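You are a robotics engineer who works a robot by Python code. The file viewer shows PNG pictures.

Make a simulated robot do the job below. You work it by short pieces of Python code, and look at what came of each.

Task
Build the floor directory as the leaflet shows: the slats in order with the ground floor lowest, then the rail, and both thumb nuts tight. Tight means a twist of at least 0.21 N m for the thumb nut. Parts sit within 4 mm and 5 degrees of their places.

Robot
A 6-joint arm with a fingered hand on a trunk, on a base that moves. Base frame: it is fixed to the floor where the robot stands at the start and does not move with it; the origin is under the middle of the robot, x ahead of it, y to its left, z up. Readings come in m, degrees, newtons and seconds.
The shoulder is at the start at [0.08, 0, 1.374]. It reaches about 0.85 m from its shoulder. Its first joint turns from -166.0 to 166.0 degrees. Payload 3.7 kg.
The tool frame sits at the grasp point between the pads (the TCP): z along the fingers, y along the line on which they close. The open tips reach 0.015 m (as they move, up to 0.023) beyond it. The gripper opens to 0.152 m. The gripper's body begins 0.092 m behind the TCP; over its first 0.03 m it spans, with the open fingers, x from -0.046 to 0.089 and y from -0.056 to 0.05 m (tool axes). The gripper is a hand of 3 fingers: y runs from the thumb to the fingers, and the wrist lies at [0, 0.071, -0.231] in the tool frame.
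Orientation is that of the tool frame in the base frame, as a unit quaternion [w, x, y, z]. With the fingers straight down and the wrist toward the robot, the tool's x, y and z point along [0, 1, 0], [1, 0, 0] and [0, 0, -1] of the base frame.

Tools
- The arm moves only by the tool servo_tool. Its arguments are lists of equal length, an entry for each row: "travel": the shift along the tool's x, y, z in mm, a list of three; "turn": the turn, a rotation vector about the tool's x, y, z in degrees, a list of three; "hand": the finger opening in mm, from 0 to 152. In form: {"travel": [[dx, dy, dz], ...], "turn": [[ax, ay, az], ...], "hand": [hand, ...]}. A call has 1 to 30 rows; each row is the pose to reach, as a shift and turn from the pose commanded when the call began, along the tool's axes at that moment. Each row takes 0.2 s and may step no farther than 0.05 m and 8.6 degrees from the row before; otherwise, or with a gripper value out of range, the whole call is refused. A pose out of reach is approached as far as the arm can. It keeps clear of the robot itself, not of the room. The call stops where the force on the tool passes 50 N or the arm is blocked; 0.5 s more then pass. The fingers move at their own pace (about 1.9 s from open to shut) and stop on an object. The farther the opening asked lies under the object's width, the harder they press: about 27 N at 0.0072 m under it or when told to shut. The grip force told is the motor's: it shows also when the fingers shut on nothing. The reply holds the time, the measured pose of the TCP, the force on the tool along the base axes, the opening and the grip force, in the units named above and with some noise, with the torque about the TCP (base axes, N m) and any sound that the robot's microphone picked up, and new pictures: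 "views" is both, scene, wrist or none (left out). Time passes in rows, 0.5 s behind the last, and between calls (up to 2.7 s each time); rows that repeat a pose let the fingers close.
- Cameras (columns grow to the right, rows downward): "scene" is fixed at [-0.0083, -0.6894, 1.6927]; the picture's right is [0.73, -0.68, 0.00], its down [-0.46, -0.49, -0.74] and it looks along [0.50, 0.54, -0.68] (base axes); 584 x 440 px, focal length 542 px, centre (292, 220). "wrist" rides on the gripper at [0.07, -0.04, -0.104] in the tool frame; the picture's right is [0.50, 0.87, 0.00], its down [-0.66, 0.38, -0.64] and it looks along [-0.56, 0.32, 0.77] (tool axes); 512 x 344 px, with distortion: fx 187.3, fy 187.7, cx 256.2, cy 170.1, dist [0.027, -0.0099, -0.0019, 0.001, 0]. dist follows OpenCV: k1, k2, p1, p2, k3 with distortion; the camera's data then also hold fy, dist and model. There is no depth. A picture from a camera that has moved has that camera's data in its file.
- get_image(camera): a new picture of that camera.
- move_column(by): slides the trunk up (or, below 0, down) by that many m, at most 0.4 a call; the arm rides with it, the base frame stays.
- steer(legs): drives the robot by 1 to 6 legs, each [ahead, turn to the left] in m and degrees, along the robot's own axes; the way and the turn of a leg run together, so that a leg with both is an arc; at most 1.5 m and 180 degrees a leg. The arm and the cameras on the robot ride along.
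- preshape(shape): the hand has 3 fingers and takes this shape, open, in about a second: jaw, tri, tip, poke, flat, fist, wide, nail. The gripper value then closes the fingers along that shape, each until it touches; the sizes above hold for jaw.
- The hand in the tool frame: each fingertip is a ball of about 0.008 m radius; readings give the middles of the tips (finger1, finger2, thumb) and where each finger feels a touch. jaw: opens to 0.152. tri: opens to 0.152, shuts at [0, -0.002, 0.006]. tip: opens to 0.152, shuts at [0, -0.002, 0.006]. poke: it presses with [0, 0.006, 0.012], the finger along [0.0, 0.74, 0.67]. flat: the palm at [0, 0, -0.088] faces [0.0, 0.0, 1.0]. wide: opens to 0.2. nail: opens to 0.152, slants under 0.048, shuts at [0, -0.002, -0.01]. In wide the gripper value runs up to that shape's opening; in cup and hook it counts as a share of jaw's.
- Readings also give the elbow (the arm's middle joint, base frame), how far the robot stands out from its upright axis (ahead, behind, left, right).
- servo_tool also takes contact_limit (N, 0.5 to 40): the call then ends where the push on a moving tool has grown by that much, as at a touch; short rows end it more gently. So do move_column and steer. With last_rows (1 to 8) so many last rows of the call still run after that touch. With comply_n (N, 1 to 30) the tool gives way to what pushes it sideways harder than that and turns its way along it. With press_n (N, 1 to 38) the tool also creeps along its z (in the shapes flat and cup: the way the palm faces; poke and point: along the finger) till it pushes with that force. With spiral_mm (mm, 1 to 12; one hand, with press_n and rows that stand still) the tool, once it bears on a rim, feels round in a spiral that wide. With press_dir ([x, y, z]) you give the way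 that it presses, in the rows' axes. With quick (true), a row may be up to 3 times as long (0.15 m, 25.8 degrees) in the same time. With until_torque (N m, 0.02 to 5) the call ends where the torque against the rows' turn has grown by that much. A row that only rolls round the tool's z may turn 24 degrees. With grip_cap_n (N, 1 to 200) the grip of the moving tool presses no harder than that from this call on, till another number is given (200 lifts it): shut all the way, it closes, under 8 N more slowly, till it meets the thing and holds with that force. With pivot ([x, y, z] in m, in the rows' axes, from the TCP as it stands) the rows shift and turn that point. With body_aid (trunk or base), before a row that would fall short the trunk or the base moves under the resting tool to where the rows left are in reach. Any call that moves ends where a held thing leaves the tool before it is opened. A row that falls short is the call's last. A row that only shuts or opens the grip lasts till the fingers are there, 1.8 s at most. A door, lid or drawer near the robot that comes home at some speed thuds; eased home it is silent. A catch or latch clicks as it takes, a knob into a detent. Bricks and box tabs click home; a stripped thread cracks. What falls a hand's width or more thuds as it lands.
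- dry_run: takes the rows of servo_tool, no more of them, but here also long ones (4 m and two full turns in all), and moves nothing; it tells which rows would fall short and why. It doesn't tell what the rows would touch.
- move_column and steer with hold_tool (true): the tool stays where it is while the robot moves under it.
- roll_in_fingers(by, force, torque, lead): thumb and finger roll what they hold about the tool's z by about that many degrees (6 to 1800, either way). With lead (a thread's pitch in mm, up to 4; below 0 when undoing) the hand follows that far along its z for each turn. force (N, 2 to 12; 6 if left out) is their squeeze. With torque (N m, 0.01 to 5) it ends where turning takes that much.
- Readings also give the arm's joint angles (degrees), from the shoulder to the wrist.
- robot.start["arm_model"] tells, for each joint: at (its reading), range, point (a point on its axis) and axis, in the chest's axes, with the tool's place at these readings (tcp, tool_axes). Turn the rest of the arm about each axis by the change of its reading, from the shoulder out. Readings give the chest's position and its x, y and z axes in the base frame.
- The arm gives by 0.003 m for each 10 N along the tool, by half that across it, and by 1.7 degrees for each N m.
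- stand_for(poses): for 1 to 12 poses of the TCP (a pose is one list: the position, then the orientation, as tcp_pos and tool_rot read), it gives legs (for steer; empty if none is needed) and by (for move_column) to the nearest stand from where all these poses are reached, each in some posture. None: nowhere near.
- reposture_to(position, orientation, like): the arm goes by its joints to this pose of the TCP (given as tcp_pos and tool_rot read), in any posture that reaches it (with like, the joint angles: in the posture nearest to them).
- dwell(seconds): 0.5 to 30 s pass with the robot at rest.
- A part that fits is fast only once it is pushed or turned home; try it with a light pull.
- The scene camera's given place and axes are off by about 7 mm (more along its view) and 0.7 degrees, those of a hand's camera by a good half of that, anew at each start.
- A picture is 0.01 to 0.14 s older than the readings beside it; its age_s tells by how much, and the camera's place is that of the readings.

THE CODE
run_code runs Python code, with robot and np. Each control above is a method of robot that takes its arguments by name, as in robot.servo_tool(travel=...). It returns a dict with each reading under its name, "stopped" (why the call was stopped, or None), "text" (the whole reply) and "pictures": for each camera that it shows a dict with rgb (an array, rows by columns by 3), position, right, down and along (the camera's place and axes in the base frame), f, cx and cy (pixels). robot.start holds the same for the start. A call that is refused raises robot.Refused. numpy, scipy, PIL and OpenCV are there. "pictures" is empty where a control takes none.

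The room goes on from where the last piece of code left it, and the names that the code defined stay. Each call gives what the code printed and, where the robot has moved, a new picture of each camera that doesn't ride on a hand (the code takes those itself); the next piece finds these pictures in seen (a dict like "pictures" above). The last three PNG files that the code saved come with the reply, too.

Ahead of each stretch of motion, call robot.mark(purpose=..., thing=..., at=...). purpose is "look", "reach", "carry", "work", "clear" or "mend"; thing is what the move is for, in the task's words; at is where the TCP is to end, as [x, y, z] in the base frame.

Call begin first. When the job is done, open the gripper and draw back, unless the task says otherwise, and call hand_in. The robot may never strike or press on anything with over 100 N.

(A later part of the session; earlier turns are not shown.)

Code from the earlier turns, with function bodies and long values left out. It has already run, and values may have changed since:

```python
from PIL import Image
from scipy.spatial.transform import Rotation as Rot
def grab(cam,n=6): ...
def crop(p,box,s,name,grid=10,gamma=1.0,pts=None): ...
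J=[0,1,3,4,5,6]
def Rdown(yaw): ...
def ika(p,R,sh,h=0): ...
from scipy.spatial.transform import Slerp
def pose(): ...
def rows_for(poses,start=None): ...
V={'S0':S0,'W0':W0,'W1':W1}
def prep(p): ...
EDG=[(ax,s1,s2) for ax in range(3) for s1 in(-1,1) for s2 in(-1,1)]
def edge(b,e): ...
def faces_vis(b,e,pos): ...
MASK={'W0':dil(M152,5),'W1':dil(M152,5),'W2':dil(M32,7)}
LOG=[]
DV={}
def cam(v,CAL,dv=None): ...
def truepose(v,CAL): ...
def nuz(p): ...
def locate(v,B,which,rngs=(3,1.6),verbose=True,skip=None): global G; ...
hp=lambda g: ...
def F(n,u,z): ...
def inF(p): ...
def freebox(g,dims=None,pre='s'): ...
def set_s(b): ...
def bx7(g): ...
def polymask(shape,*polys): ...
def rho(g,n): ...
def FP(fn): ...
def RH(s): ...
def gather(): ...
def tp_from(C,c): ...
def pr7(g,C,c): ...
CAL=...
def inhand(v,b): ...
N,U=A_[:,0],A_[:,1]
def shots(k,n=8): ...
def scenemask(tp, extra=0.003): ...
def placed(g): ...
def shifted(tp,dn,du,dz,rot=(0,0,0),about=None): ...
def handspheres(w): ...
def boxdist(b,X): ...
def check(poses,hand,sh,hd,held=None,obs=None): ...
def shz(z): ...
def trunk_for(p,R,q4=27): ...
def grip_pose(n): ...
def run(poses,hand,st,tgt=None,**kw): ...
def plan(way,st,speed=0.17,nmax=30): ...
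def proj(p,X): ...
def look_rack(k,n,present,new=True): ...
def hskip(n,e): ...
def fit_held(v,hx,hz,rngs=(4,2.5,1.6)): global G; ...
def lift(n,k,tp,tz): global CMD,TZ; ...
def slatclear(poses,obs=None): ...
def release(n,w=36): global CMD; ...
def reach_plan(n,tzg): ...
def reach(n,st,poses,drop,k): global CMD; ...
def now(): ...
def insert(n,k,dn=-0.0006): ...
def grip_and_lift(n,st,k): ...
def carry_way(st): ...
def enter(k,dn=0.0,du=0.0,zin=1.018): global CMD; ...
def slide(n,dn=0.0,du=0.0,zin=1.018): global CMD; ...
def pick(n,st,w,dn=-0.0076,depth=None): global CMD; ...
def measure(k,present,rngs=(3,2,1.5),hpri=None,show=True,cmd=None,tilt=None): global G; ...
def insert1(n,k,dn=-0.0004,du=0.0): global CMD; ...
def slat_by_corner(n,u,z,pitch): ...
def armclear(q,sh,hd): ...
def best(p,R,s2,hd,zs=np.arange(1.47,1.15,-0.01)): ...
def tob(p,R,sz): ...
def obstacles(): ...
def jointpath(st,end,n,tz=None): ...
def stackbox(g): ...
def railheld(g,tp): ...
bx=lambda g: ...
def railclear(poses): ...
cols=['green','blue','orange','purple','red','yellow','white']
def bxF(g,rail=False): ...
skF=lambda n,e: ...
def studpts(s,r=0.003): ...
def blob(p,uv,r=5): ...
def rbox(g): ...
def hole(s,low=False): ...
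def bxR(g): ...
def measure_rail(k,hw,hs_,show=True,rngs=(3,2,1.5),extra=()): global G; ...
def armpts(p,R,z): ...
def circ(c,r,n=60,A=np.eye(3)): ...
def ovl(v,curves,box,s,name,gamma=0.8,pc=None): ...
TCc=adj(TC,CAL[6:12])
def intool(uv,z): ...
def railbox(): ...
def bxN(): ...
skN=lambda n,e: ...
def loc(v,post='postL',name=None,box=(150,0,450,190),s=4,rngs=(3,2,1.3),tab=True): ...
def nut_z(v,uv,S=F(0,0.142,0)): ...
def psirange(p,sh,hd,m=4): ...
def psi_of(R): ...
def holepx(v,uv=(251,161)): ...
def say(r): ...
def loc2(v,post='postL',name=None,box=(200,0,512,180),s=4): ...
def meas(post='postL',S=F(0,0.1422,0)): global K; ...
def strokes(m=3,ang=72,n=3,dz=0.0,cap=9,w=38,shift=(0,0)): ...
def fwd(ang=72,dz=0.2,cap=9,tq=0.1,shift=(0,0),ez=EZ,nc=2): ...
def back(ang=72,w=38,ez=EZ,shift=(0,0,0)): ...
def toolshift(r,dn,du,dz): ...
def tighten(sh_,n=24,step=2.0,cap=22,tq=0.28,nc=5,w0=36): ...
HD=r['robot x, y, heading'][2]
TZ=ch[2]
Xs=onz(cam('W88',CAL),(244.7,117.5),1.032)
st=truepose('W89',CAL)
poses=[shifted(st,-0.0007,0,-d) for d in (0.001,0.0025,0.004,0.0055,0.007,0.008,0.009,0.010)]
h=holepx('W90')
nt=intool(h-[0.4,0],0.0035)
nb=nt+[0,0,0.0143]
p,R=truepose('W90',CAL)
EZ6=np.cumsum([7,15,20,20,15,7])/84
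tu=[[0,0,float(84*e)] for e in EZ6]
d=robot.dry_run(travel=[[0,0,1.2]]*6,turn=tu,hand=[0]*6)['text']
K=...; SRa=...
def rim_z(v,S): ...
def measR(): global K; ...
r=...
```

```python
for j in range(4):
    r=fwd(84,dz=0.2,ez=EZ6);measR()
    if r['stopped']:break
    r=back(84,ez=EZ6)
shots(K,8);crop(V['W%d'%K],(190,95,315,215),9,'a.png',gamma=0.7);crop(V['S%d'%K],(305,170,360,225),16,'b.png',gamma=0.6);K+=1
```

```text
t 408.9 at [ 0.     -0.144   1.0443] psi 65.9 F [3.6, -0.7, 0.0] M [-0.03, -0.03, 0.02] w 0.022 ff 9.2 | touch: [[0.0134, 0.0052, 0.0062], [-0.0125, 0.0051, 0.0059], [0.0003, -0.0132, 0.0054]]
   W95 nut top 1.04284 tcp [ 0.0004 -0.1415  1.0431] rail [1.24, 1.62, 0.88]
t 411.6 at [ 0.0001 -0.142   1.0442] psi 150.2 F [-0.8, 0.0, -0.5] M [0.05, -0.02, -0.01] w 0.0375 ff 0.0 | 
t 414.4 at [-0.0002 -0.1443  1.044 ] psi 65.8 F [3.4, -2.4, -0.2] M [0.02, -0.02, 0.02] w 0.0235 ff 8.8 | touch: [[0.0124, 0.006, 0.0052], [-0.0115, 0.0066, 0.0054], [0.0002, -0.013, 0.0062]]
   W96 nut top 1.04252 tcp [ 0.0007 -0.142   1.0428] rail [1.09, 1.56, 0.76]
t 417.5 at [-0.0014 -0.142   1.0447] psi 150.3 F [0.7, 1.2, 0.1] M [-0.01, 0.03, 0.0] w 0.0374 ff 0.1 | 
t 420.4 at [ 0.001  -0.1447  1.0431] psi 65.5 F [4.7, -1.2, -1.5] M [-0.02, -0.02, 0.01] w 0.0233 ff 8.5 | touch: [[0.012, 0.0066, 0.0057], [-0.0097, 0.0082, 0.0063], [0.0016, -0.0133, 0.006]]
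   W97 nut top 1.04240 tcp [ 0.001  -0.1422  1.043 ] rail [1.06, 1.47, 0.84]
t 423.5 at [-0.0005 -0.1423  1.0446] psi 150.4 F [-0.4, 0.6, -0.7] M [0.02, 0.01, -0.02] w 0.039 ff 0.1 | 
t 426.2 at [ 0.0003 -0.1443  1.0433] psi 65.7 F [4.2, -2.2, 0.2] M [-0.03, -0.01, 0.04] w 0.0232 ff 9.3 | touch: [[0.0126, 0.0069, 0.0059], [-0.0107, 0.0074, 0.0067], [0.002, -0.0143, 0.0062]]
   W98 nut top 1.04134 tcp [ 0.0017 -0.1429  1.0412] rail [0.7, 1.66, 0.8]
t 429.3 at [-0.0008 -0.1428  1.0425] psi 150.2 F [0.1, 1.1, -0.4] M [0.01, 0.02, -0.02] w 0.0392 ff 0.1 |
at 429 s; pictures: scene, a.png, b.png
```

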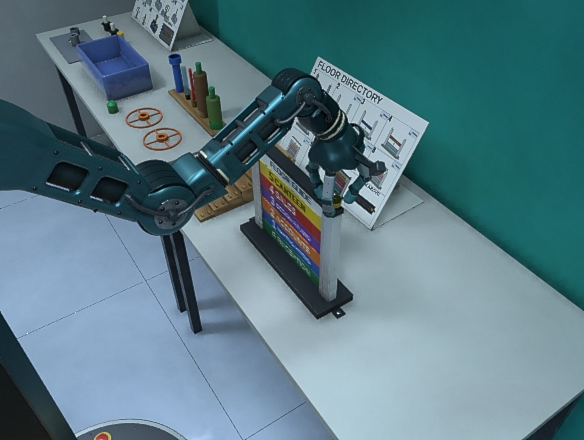

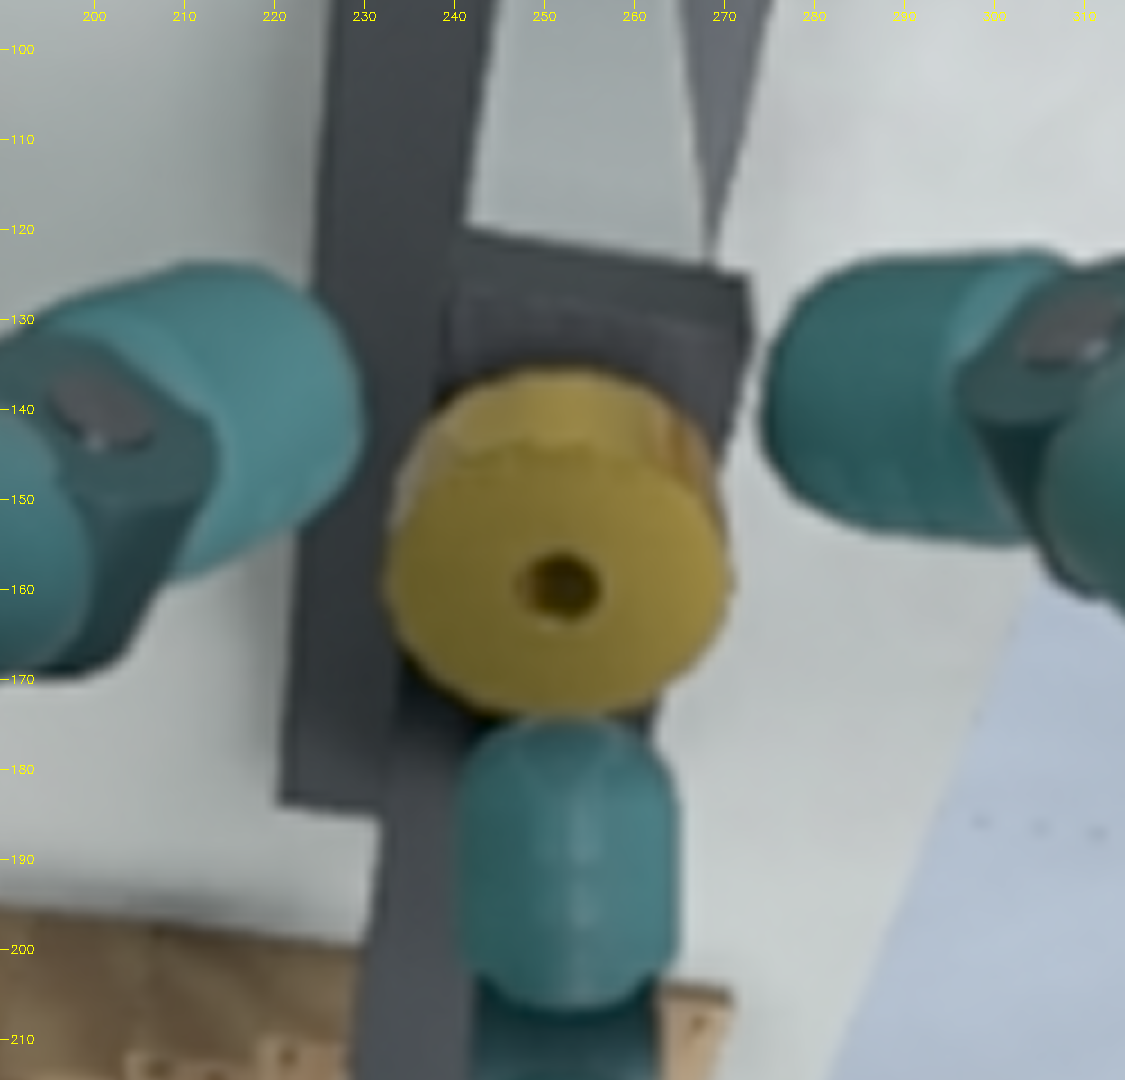

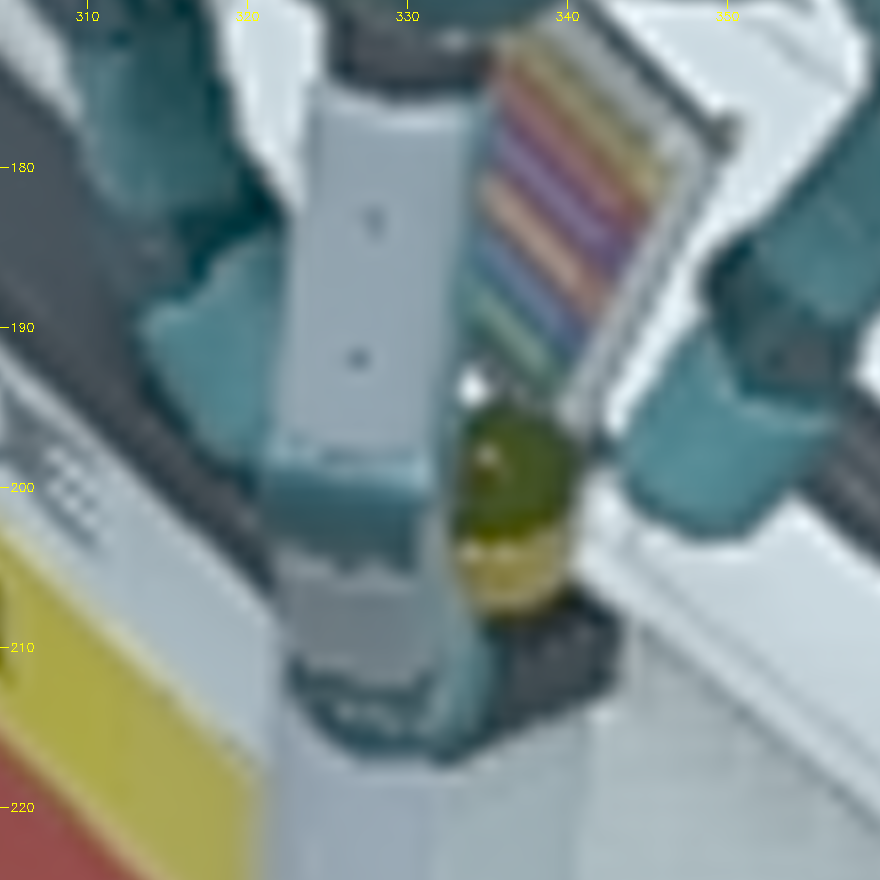

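```python
s0=toolshift(r,1.0,-0.2,0)
for j in range(12):
    r=fwd(84,dz=0.08,ez=EZ6,shift=s0[:2] if j==0 else (0,0));z,tc=measR()
    if r['stopped']:break
    r=back(84,ez=EZ6)
```

```text
t 432.1 at [ 0.0009 -0.1425  1.0425] psi 66.1 F [-2.5, -0.4, -0.3] M [0.02, 0.05, 0.02] w 0.0242 ff 6.2 | touch: [[0.0122, 0.0051, 0.0064], [-0.0121, 0.0043, 0.0046], [0.0002, -0.0152, 0.0055]]
   W100 nut top 1.04219 tcp [ 0.0011 -0.1406  1.0421] rail [1.19, 1.59, 0.81]
t 435.4 at [ 0.0013 -0.1436  1.0435] psi 149.8 F [0.8, 1.0, 0.2] M [0.02, -0.02, -0.01] w 0.037 ff 0.1 | 
t 438.4 at [ 0.0008 -0.1452  1.0421] psi 66.1 F [-1.6, -1.4, 0.3] M [-0.01, 0.01, -0.01] w 0.0226 ff 9.2 | touch: [[0.012, 0.0069, 0.0054], [-0.0107, 0.0079, 0.0064], [0.0006, -0.0124, 0.0058]]
   W101 nut top 1.04169 tcp [ 0.0009 -0.1429  1.0421] rail [1.19, 1.64, 0.76]
t 441.0 at [ 0.0003 -0.1434  1.0425] psi 150.2 F [0.7, -0.1, 0.5] M [-0.02, -0.01, -0.01] w 0.0384 ff 0.1 | 
t 444.1 at [ 0.0001 -0.1438  1.0435] psi 65.9 F [0.9, -1.5, -0.1] M [-0.05, -0.01, 0.02] w 0.0222 ff 8.6 | touch: [[0.0122, 0.0069, 0.0063], [-0.0101, 0.0067, 0.006], [0.0016, -0.0136, 0.005]]
   W102 nut top 1.04118 tcp [ 0.0007 -0.1426  1.0426] rail [1.1, 1.55, 0.83]
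t 446.8 at [ 0.0004 -0.1432  1.0435] psi 150.3 F [0.5, -0.8, -1.1] M [0.04, -0.01, -0.04] w 0.0382 ff 0.1 | 
t 449.7 at [ 0.001  -0.1436  1.0425] psi 66.0 F [-2.4, -0.8, 0.1] M [0.03, 0.02, 0.02] w 0.0239 ff 8.9 | touch: [[0.0123, 0.0082, 0.0057], [-0.0096, 0.0073, 0.0062], [-0.0005, -0.0139, 0.0048]]
   W103 nut top 1.04144 tcp [ 0.0007 -0.1423  1.0427] rail [0.89, 1.67, 0.86]
t 452.3 at [ 0.0013 -0.1436  1.0424] psi 150.3 F [-0.5, 0.4, 0.1] M [0.01, 0.0, 0.01] w 0.0383 ff 0.0 | 
t 455.2 at [-0.0011 -0.1447  1.0415] psi 66.0 F [-3.4, -0.9, 0.5] M [-0.03, 0.03, 0.03] w 0.023 ff 8.9 | touch: [[0.0131, 0.0088, 0.0057], [-0.0106, 0.006, 0.0061], [-0.0011, -0.0131, 0.0072]]
   W104 nut top 1.04114 tcp [ 0.     -0.1427  1.042 ] rail [0.9, 1.63, 0.86]
t 457.9 at [-0.0002 -0.1429  1.0442] psi 150.3 F [0.6, 0.5, -0.1] M [0.02, 0.01, 0.0] w 0.0385 ff 0.0 | 
t 461.3 at [ 0.001  -0.1429  1.0419] psi 66.0 F [-1.7, -0.8, 0.2] M [-0.03, 0.03, 0.0] w 0.0225 ff 8.9 | touch: [[0.0128, 0.0058, 0.0057], [-0.0109, 0.0051, 0.0061], [-0.0018, -0.0137, 0.0064]]
   W105 nut top 1.04096 tcp [ 0.0011 -0.1419  1.0422] rail [0.84, 1.41, 0.82]
t 464.6 at [ 0.0006 -0.1445  1.0412] psi 149.7 F [-0.9, 0.8, 0.0] M [-0.02, -0.04, -0.01] w 0.0374 ff 0.1 | 
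t 467.5 at [ 0.0004 -0.1448  1.0415] psi 65.8 F [-0.7, 0.1, -0.6] M [-0.01, 0.01, 0.04] w 0.0223 ff 9.0 | touch: [[0.0129, 0.0059, 0.0057], [-0.0124, 0.0059, 0.0057], [0.0001, -0.0124, 0.0053]]
   W106 nut top 1.04064 tcp [ 0.0006 -0.1421  1.0417] rail [1.15, 1.52, 0.8]
t 470.1 at [ 0.0018 -0.1428  1.0421] psi 150.3 F [0.7, 0.1, 1.1] M [-0.01, 0.01, 0.02] w 0.0384 ff 0.1 | 
t 473.0 at [ 0.001  -0.1462  1.0414] psi 65.9 F [-1.3, -2.5, -0.5] M [0.01, -0.01, 0.01] w 0.0212 ff 9.3 | touch: [[0.0135, 0.0071, 0.0054], [-0.0105, 0.0077, 0.0051], [0.0017, -0.0115, 0.0059]]
   W107 nut top 1.04031 tcp [ 0.0006 -0.1435  1.0417] rail [1.24, 0.92, 1.0]
t 475.6 at [ 0.0014 -0.1431  1.0435] psi 150.3 F [-0.9, -0.2, -0.2] M [0.0, -0.01, 0.02] w 0.0378 ff 0.1 | 
t 478.6 at [ 0.0015 -0.1463  1.0421] psi 65.8 F [0.0, -2.6, 0.6] M [-0.03, -0.01, 0.03] w 0.0232 ff 9.2 | touch: [[0.0128, 0.0078, 0.0061], [-0.01, 0.0068, 0.0062], [0.0014, -0.0135, 0.0061]]
   W108 nut top 1.04026 tcp [ 0.0012 -0.1433  1.0414] rail [0.28, 1.51, 0.87]
t 481.3 at [ 0.0008 -0.1427  1.0432] psi 150.1 F [0.2, 0.1, 0.5] M [0.04, -0.01, 0.03] w 0.0396 ff 0.2 | 
t 484.1 at [ 0.0012 -0.145   1.0423] psi 65.9 F [-1.3, -2.8, 0.5] M [0.01, -0.02, 0.07] w 0.0241 ff 8.7 | touch: [[0.0112, 0.0081, 0.0059], [-0.0102, 0.0064, 0.006], [0.0011, -0.0126, 0.0047]]
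   W109 nut top 1.03993 tcp [ 0.0008 -0.1433  1.0421] rail [1.1, 1.6, 0.75]
t 486.9 at [ 0.0004 -0.1423  1.0432] psi 150.2 F [0.1, 0.0, 0.7] M [0.0, 0.02, -0.02] w 0.0379 ff 0.0 | 
t 489.8 at [ 0.0019 -0.1437  1.0411] psi 87.7 F [1.4, -1.0, 0.5] M [0.04, 0.06, 0.0] w 0.0224 ff 9.4 | touch: [[0.0132, 0.0069, 0.0057], [-0.009, 0.0083, 0.0055], [0.0004, -0.0126, 0.0059]] | stopped in row 7: the torque grew by the amount asked; the commanded pose is now the measured one
   W110 nut top 1.03980 tcp [ 0.0018 -0.1425  1.0417] rail [-0.02, 0.41]
at 490 s; pictures: scene
```

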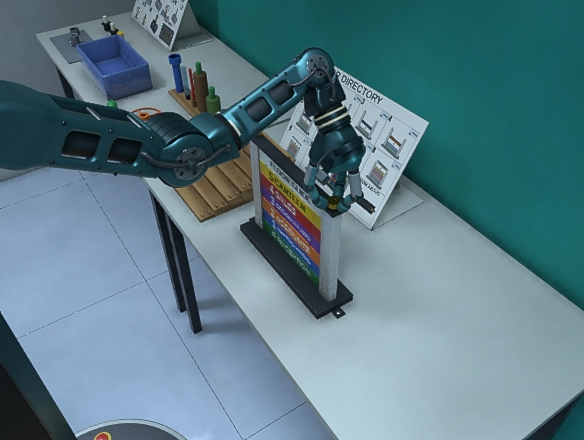

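```python
r=back(56,w=36,ez=np.cumsum([8,13,14,13,8])/56,shift=toolshift(r,-0.9,0.2,0.5))
r=tighten([0,0,0.6],n=24,step=2.5,cap=200,tq=0.29,nc=4,w0=30);print(r['fingertips'])
```

```text
t 491.5 at [ 0.0007 -0.1425  1.0414] psi 143.8 F [-0.4, -0.5, 0.0] M [0.02, -0.03, 0.03] w 0.0361 ff 0.1 | 
t 498.6 at [-0.0001 -0.1402  1.0417] psi 103.4 F [0.8, 2.7, 0.3] M [0.0, 0.0, 0.23] w 0.0309 ff 27.2 | touch: [[0.012, 0.005, 0.0045], [-0.0105, 0.005, 0.0031], [0.0008, -0.0149, 0.0041]] | stopped in row 23: the torque grew by the amount asked; the commanded pose is now the measured one
[[0.0164, 0.0088, 0.0043], [-0.0138, 0.0091, 0.0035], [-0.0004, -0.0208, 0.0035]]
at 499 s; pictures: scene
```

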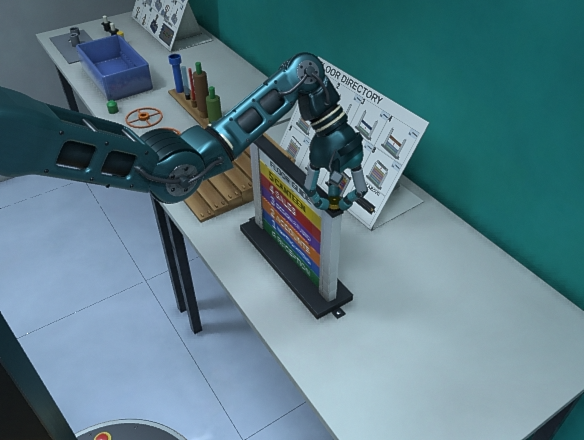

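```python
tu=[[0,0,2.0*(i+1)] for i in range(6)]
r=robot.servo_tool(travel=[[0,0,0]]*6,turn=tu,hand=[0]*6,until_torque=0.13);LOG.append(r);say(r);print(r['fingertips'])
```

```text
t 500.4 at [ 0.0018 -0.1441  1.0419] psi 91.4 F [3.2, -1.7, 0.5] M [0.04, 0.03, 0.23] w 0.0301 ff 27.1 | touch: [[0.0134, 0.0082, 0.004], [-0.0082, 0.0068, 0.003], [0.0008, -0.0131, 0.004]]
[[0.0163, 0.0102, 0.0041], [-0.0138, 0.0091, 0.0035], [0.0, -0.0187, 0.0031]]
at 500 s; pictures: scene
```

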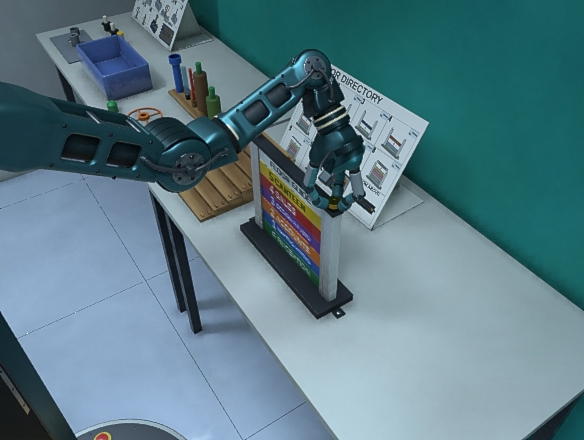

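```python
tu=[[0,0,2.0*(i+1)] for i in range(12)]
r=robot.servo_tool(travel=[[0,0,0]]*12,turn=tu,hand=[0]*12,until_torque=0.13);LOG.append(r);say(r);print(r['fingertips'])
measR();crop(V['W%d'%(K-1)],(190,95,315,215),9,'a.png',gamma=0.7);
```

```text
t 503.3 at [ 0.0023 -0.1443  1.0414] psi 78.3 F [2.1, -1.6, 0.7] M [0.01, 0.01, 0.27] w 0.03 ff 27.0 | touch: [[0.0136, 0.0077, 0.0044], [-0.0092, 0.0058, 0.0024], [0.0025, -0.0124, 0.0035]] | stopped in row 8: the torque grew by the amount asked; the commanded pose is now the measured one
[[0.0163, 0.0102, 0.0041], [-0.0138, 0.0091, 0.0035], [0.0, -0.0187, 0.0031]]
   W111 nut top 1.03980 tcp [ 0.0021 -0.1429  1.0415] rail [1.54, 1.53, 1.07]
at 503 s; pictures: scene, a.png
```

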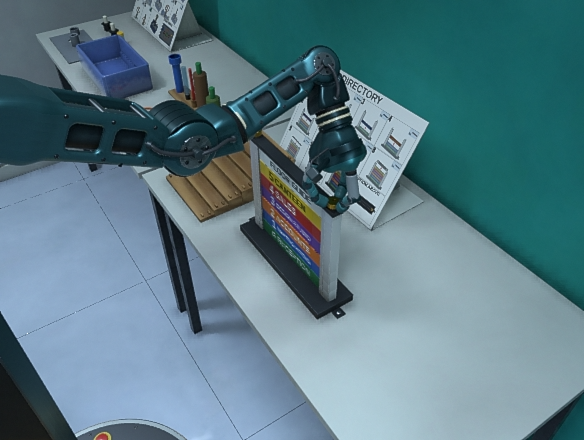

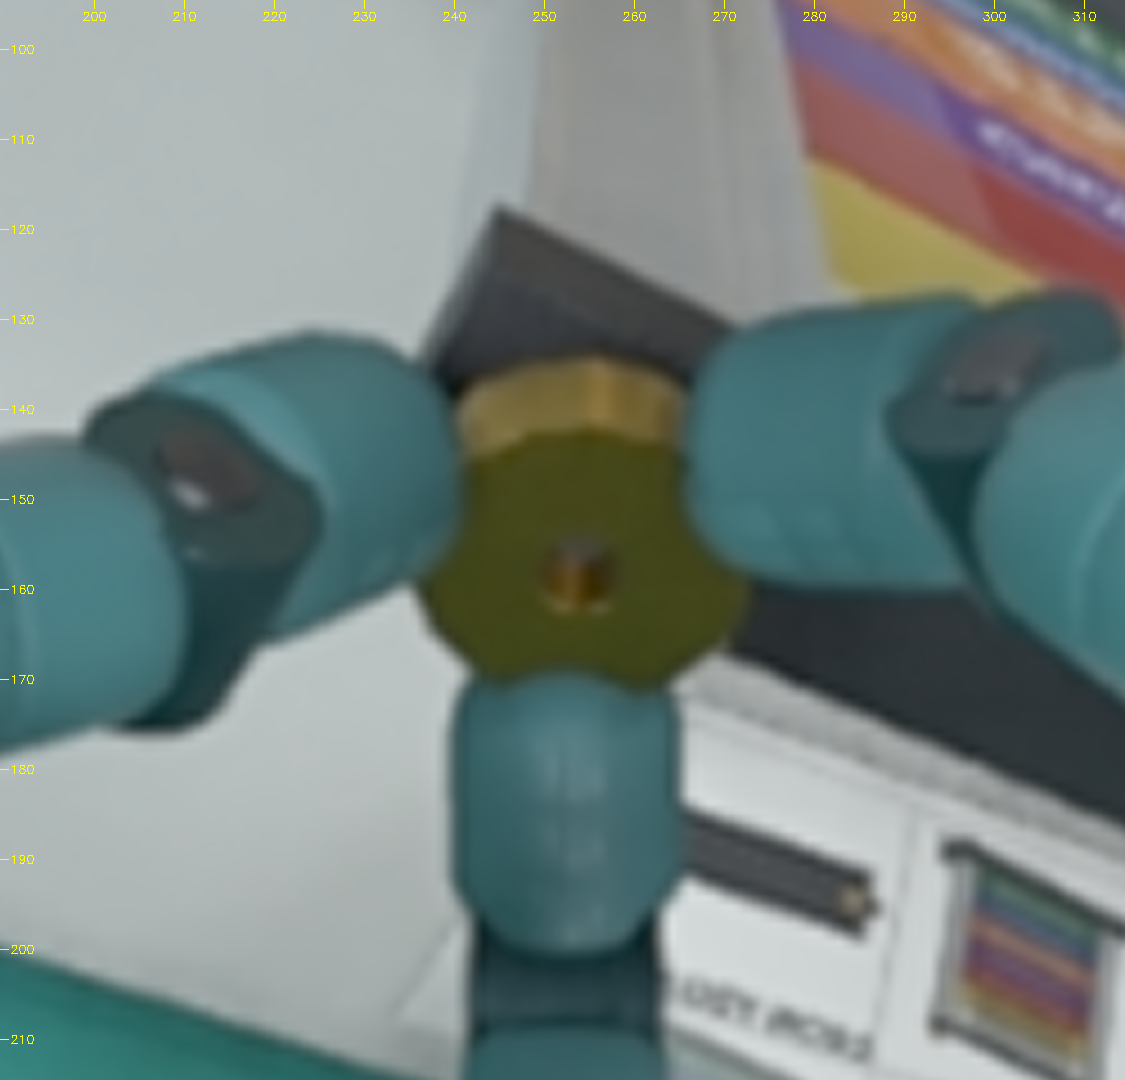

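```python
p,R=pose();st=(p,Slerp([0,1],Rot.from_matrix([Rdown(psi_of(R)),R]))(0.7).as_matrix())
end=(F(-0.11,-0.165,1.12),Rdown(108))
first=[(p+[0,0,0.001],R),(p+[0,0,0.004],R)]
way=[(p+[0,0,0.035]-0.004*N,Rdown(80)),(F(-0.05,-0.152,1.11),Rdown(92)),end]
poses=first+plan(way,first[-1],speed=0.15);n=len(poses)
hand=np.r_[42,54,np.linspace(66,140,n-2)]
check(poses[5:],hand[5:],shz(TZ),HD);print(np.array([np.r_[inF(p).round(3),ika(p,R,shz(TZ),HD)[0][J].round(0)] for p,R in poses]))
tr,tu=rows_for(poses,st);d=robot.dry_run(travel=tr,turn=tu,hand=hand.tolist())['text'];print(d)
if d.startswith('every row'):
    robot.mark(purpose='clear',thing='thumb nut',at=[round(float(x),4) for x in end[0]])
    r=run(poses,hand,st)
    shots(112,12);crop(V['W112'],(0,0,512,344),2.5,'a.png',grid=40);crop(V['S112'],(220,110,380,330),5,'b.png',grid=20,gamma=0.75)
```

```text
hand clearance 0.062, arm axis to posts 0.275, joint margin -0.9
[[   0.003   -0.145    1.043  -44.      52.      50.     -41.    -104.     -92.   ]
 [   0.003   -0.145    1.046  -44.      52.      51.     -41.    -104.     -92.   ]
 [   0.003   -0.145    1.058  -44.      52.      53.     -42.    -106.     -94.   ]
 [  -0.002   -0.145    1.08   -44.      52.      59.     -43.    -109.    -100.   ]
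 [  -0.022   -0.148    1.098  -44.      47.      72.     -44.    -112.    -110.   ]
 [  -0.05    -0.152    1.11   -44.      43.      85.     -45.    -114.    -120.   ]
 [  -0.075   -0.157    1.116  -44.      38.      96.     -44.    -115.    -130.   ]
 [  -0.1     -0.162    1.12   -43.      34.     105.     -42.    -116.    -138.   ]
 [  -0.11    -0.165    1.12   -42.      33.     109.     -41.    -116.    -141.   ]]
would fall short: row 8, 9 (row 8: joint 5 at its end (1 is at the shoulder); short by 0.027 m and 6.0 degrees; no clear posture reaches the last pose from here; it does with the base -0.1 m ahead and 0.0 to the left; it does with the tool turned by [-14.0, -4.0, 0.0] degrees about the base axes; with body_aid the robot looks for a place from which the rows are in reach)
fingertips at the last pose, as now bent (base frame): [[0.425, -0.183, 1.115], [0.455, -0.176, 1.116], [0.45, -0.205, 1.116]]
at 503 s; pictures: scene
```

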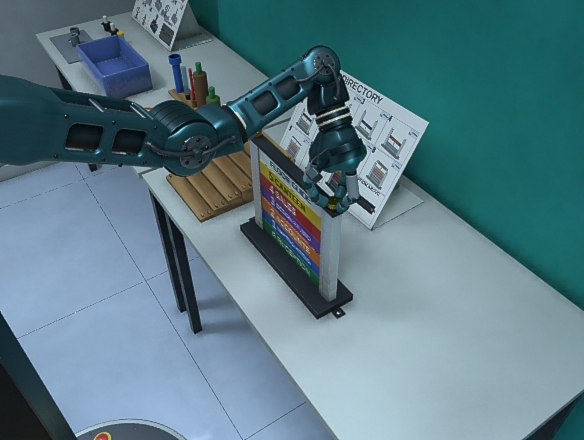

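```python
lean=lambda a,psi:Rot.from_rotvec(-np.radians(a)*U).as_matrix()@Rdown(psi)
end=(F(-0.105,-0.16,1.13),lean(20,100))
way=[(p+[0,0,0.035]-0.004*N,lean(1,80)),(F(-0.045,-0.15,1.112),lean(10,89)),end]
poses=first+plan(way,first[-1],speed=0.15);n=len(poses)
hand=np.r_[42,54,np.linspace(66,140,n-2)]
check(poses[4:],hand[4:],shz(TZ),HD);print(np.array([np.r_[inF(p).round(3),ika(p,R,shz(TZ),HD)[0][J].round(0)] for p,R in poses]))
tr,tu=rows_for(poses,st);d=robot.dry_run(travel=tr,turn=tu,hand=hand.tolist())['text'];print(d)
if d.startswith('every row'):
    robot.mark(purpose='clear',thing='thumb nut',at=[round(float(x),4) for x in end[0]])
    r=run(poses,hand,st)
    shots(112,12);crop(V['W112'],(0,0,512,344),2.5,'a.png',grid=40);crop(V['S112'],(220,110,380,330),5,'b.png',grid=20,gamma=0.75)
```

```text
hand clearance 0.057, arm axis to posts 0.267, joint margin 2.9
[[   0.003   -0.145    1.043  -44.      52.      50.     -41.    -104.     -92.   ]
 [   0.003   -0.145    1.046  -44.      52.      51.     -41.    -104.     -92.   ]
 [   0.003   -0.145    1.057  -44.      52.      53.     -42.    -106.     -94.   ]
 [  -0.002   -0.145    1.08   -44.      51.      61.     -43.    -109.     -99.   ]
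 [  -0.021   -0.147    1.099  -45.      44.      79.     -44.    -111.    -108.   ]
 [  -0.046   -0.15     1.113  -45.      37.      95.     -45.    -112.    -115.   ]
 [  -0.071   -0.154    1.122  -45.      32.     108.     -45.    -111.    -120.   ]
 [  -0.095   -0.158    1.129  -45.      26.     119.     -44.    -110.    -124.   ]
 [  -0.105   -0.16     1.13   -45.      24.     123.     -43.    -109.    -126.   ]]
every row is in reach
fingertips at the last pose, as now bent (base frame): [[0.434, -0.177, 1.119], [0.463, -0.173, 1.13], [0.454, -0.201, 1.129]]
t 505.8 stop None F [0.9, 0.0, -0.1] M [-0.03, -0.01, 0.0] w 0.1177 ff 0.1 tips [[0.0614, 0.0358, 0.006], [-0.0615, 0.0355, 0.0056], [-0.0003, -0.0722, 0.0059]] q [-45.6, 23.7, 0.0, 123.5, -44.3, -109.2, -125.3] trunk 1.4344
  pose [ 0.4502 -0.1845  1.129 ] read [0.4476, -0.1844, 1.1287] err mm (n,u,z) [-1.43  2.3  -0.99] rot [-0.06 -0.23 -0.58]
at 506 s; pictures: scene, a.png, b.png
```

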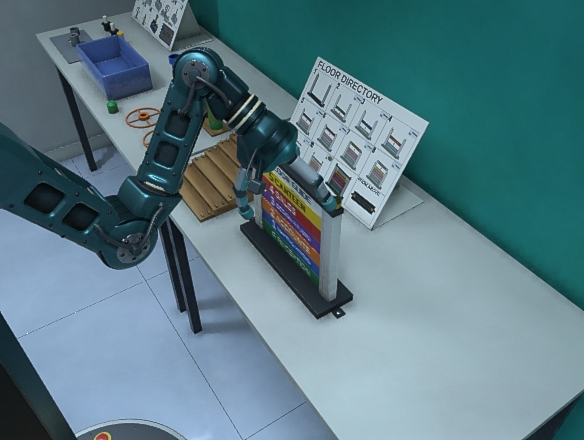

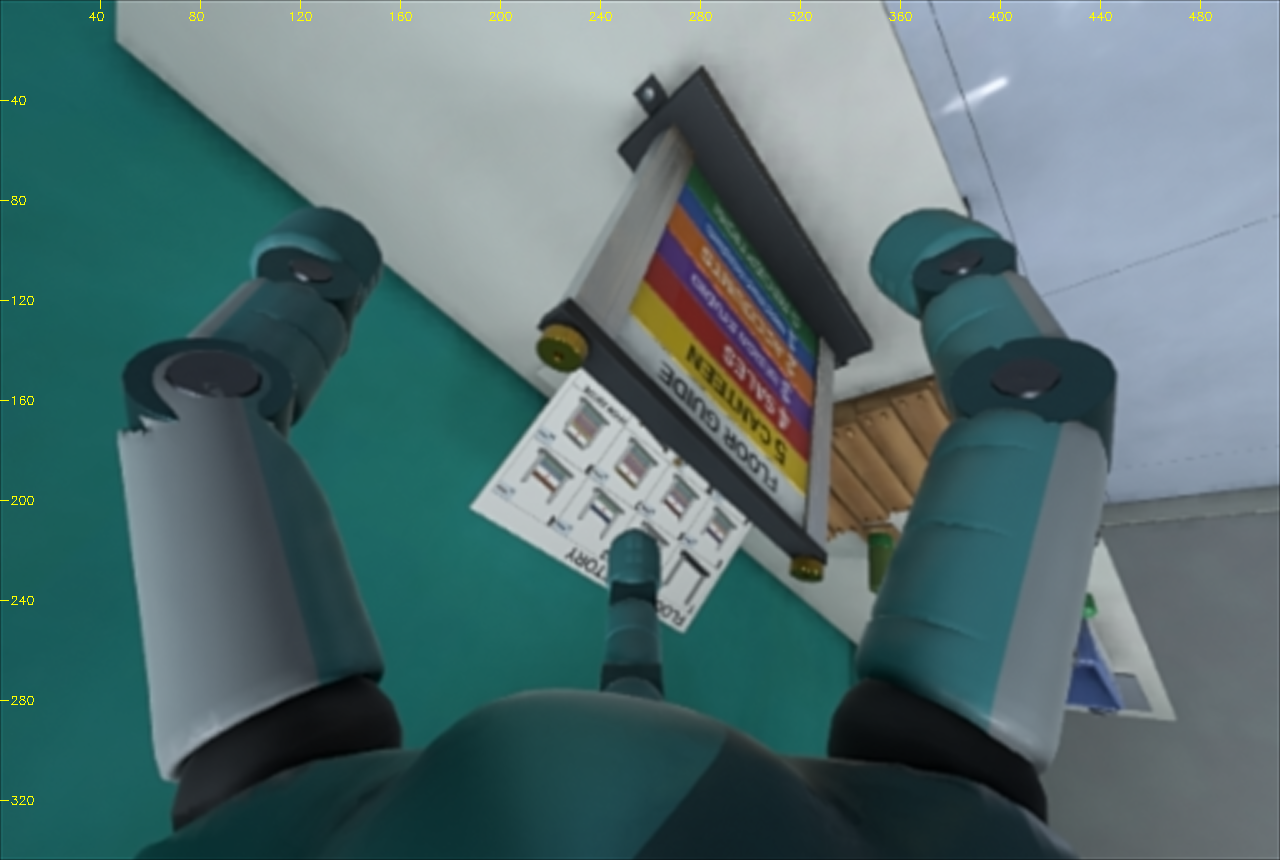

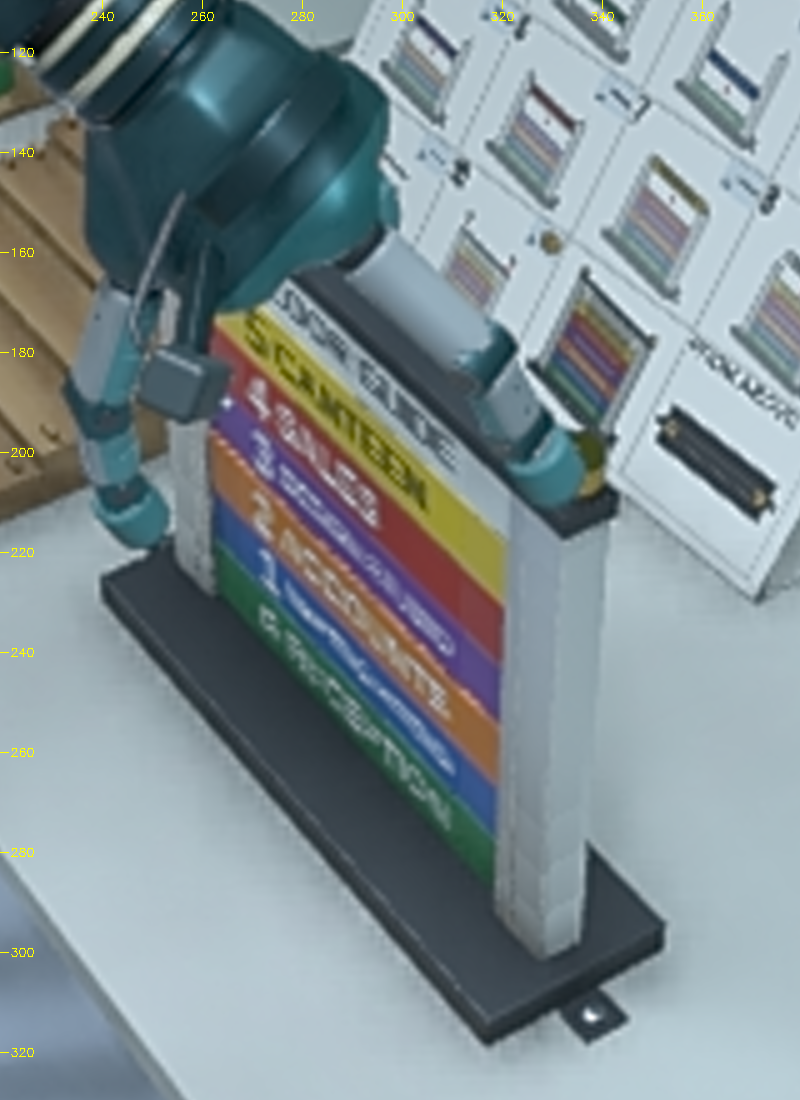

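```python
v='W112';MASK[v]=polymask((344,512),[[40,344],[45,130],[100,80],[155,80],[160,280],[235,275],[238,208],[268,208],[270,275],[340,270],[345,80],[410,80],[450,140],[450,344]])
B=bxN();DV.pop(v,None);E=locate(v,B,['base','postL','postR','table'],rngs=(3,2,1.3),skip=skN)
cur=[]
for u in(0.1423,-0.1423):cur+=[circ(F(0,u,1.039),0.014),circ(F(0,u,1.0295),0.014)]
for n_ in cols+['rail2']:
    for e in EDG:
        if (n_=='rail2' and any(faces_vis(B[n_],e,cam(v,CAL)['position']))) or e==(1,-1,-1):cur.append(np.linspace(*edge(B[n_],e),12))
b=ovl(v,cur,np.array((200,20,360,245)),5,'a.png',0.8);Image.fromarray(b[::-1,::-1]).save('a.png')
a=np.clip(V['S0']['rgb'],0,255).astype(np.uint8);c=np.clip(V['S112']['rgb'],0,255).astype(np.uint8)
Image.fromarray(np.concatenate([a,c],1)).resize((1752,660),Image.LANCZOS).save('b.png')
print([ (x['clock'],l) for x in LOG for l in x['text'].split('\n') if 'sound' in l.lower() or 'crack' in l.lower() or 'thud' in l.lower()])
```

```text
cost 8.8 
W112 130 med 0.12 [ 1.4  0.2 -0.1  0.4  1.2  2.6]
[]
at 506 s; pictures: a.png, b.png
```

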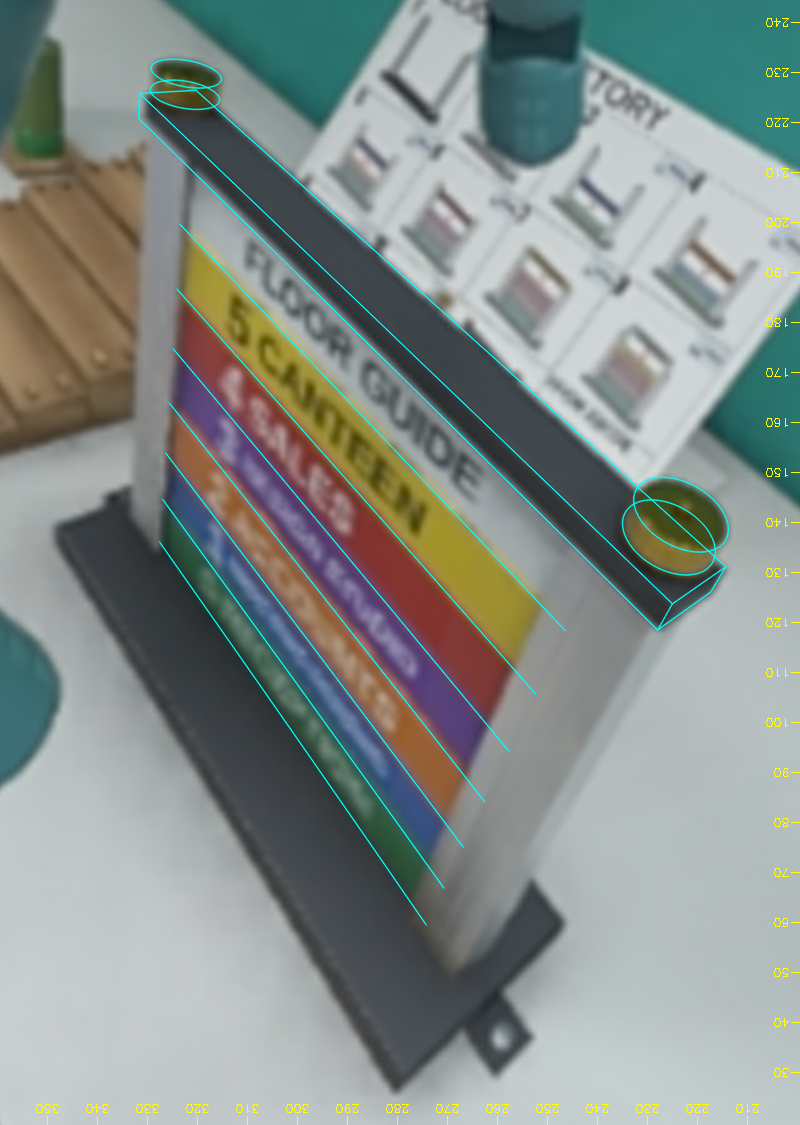

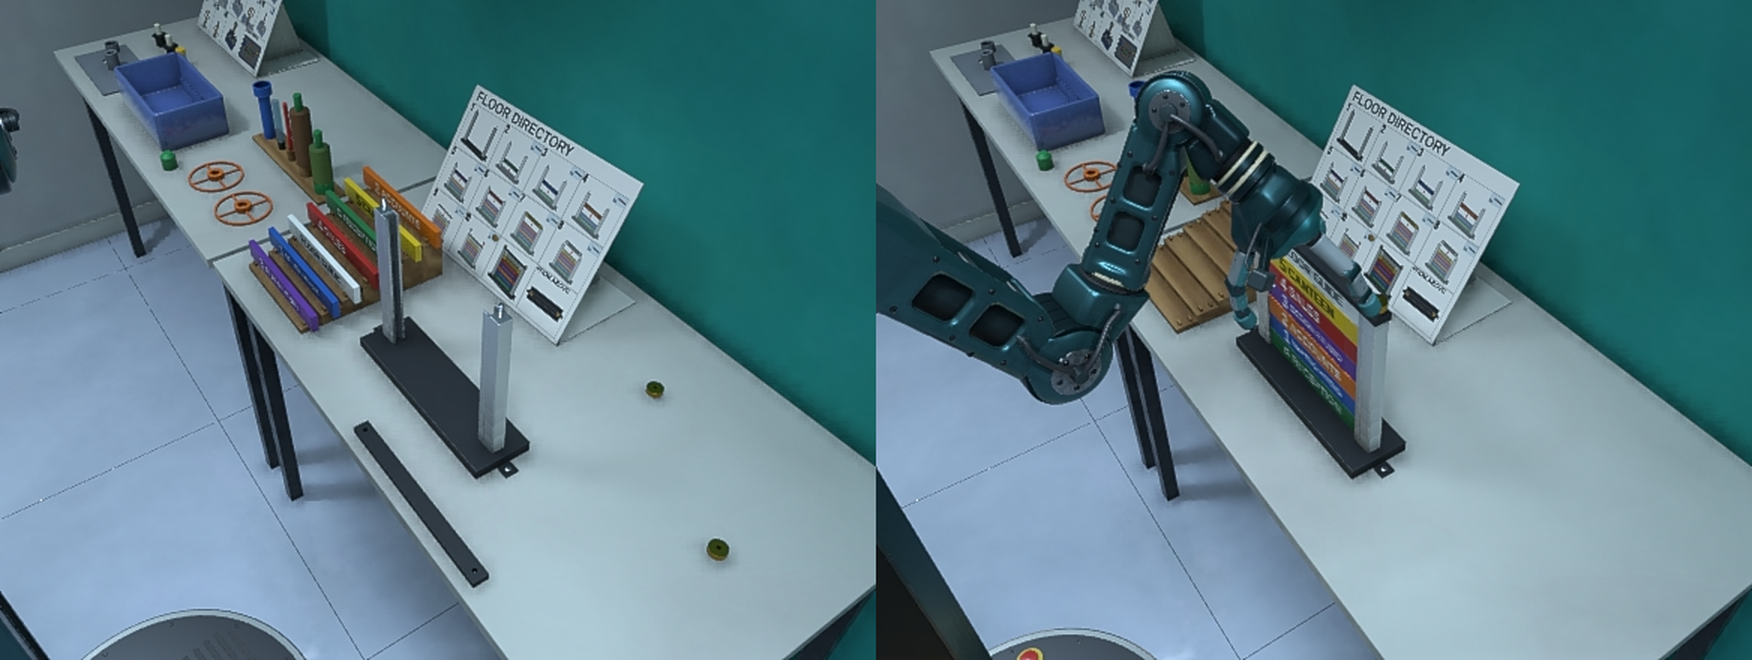

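Request:
hand_in()

```text
Handed in.
```

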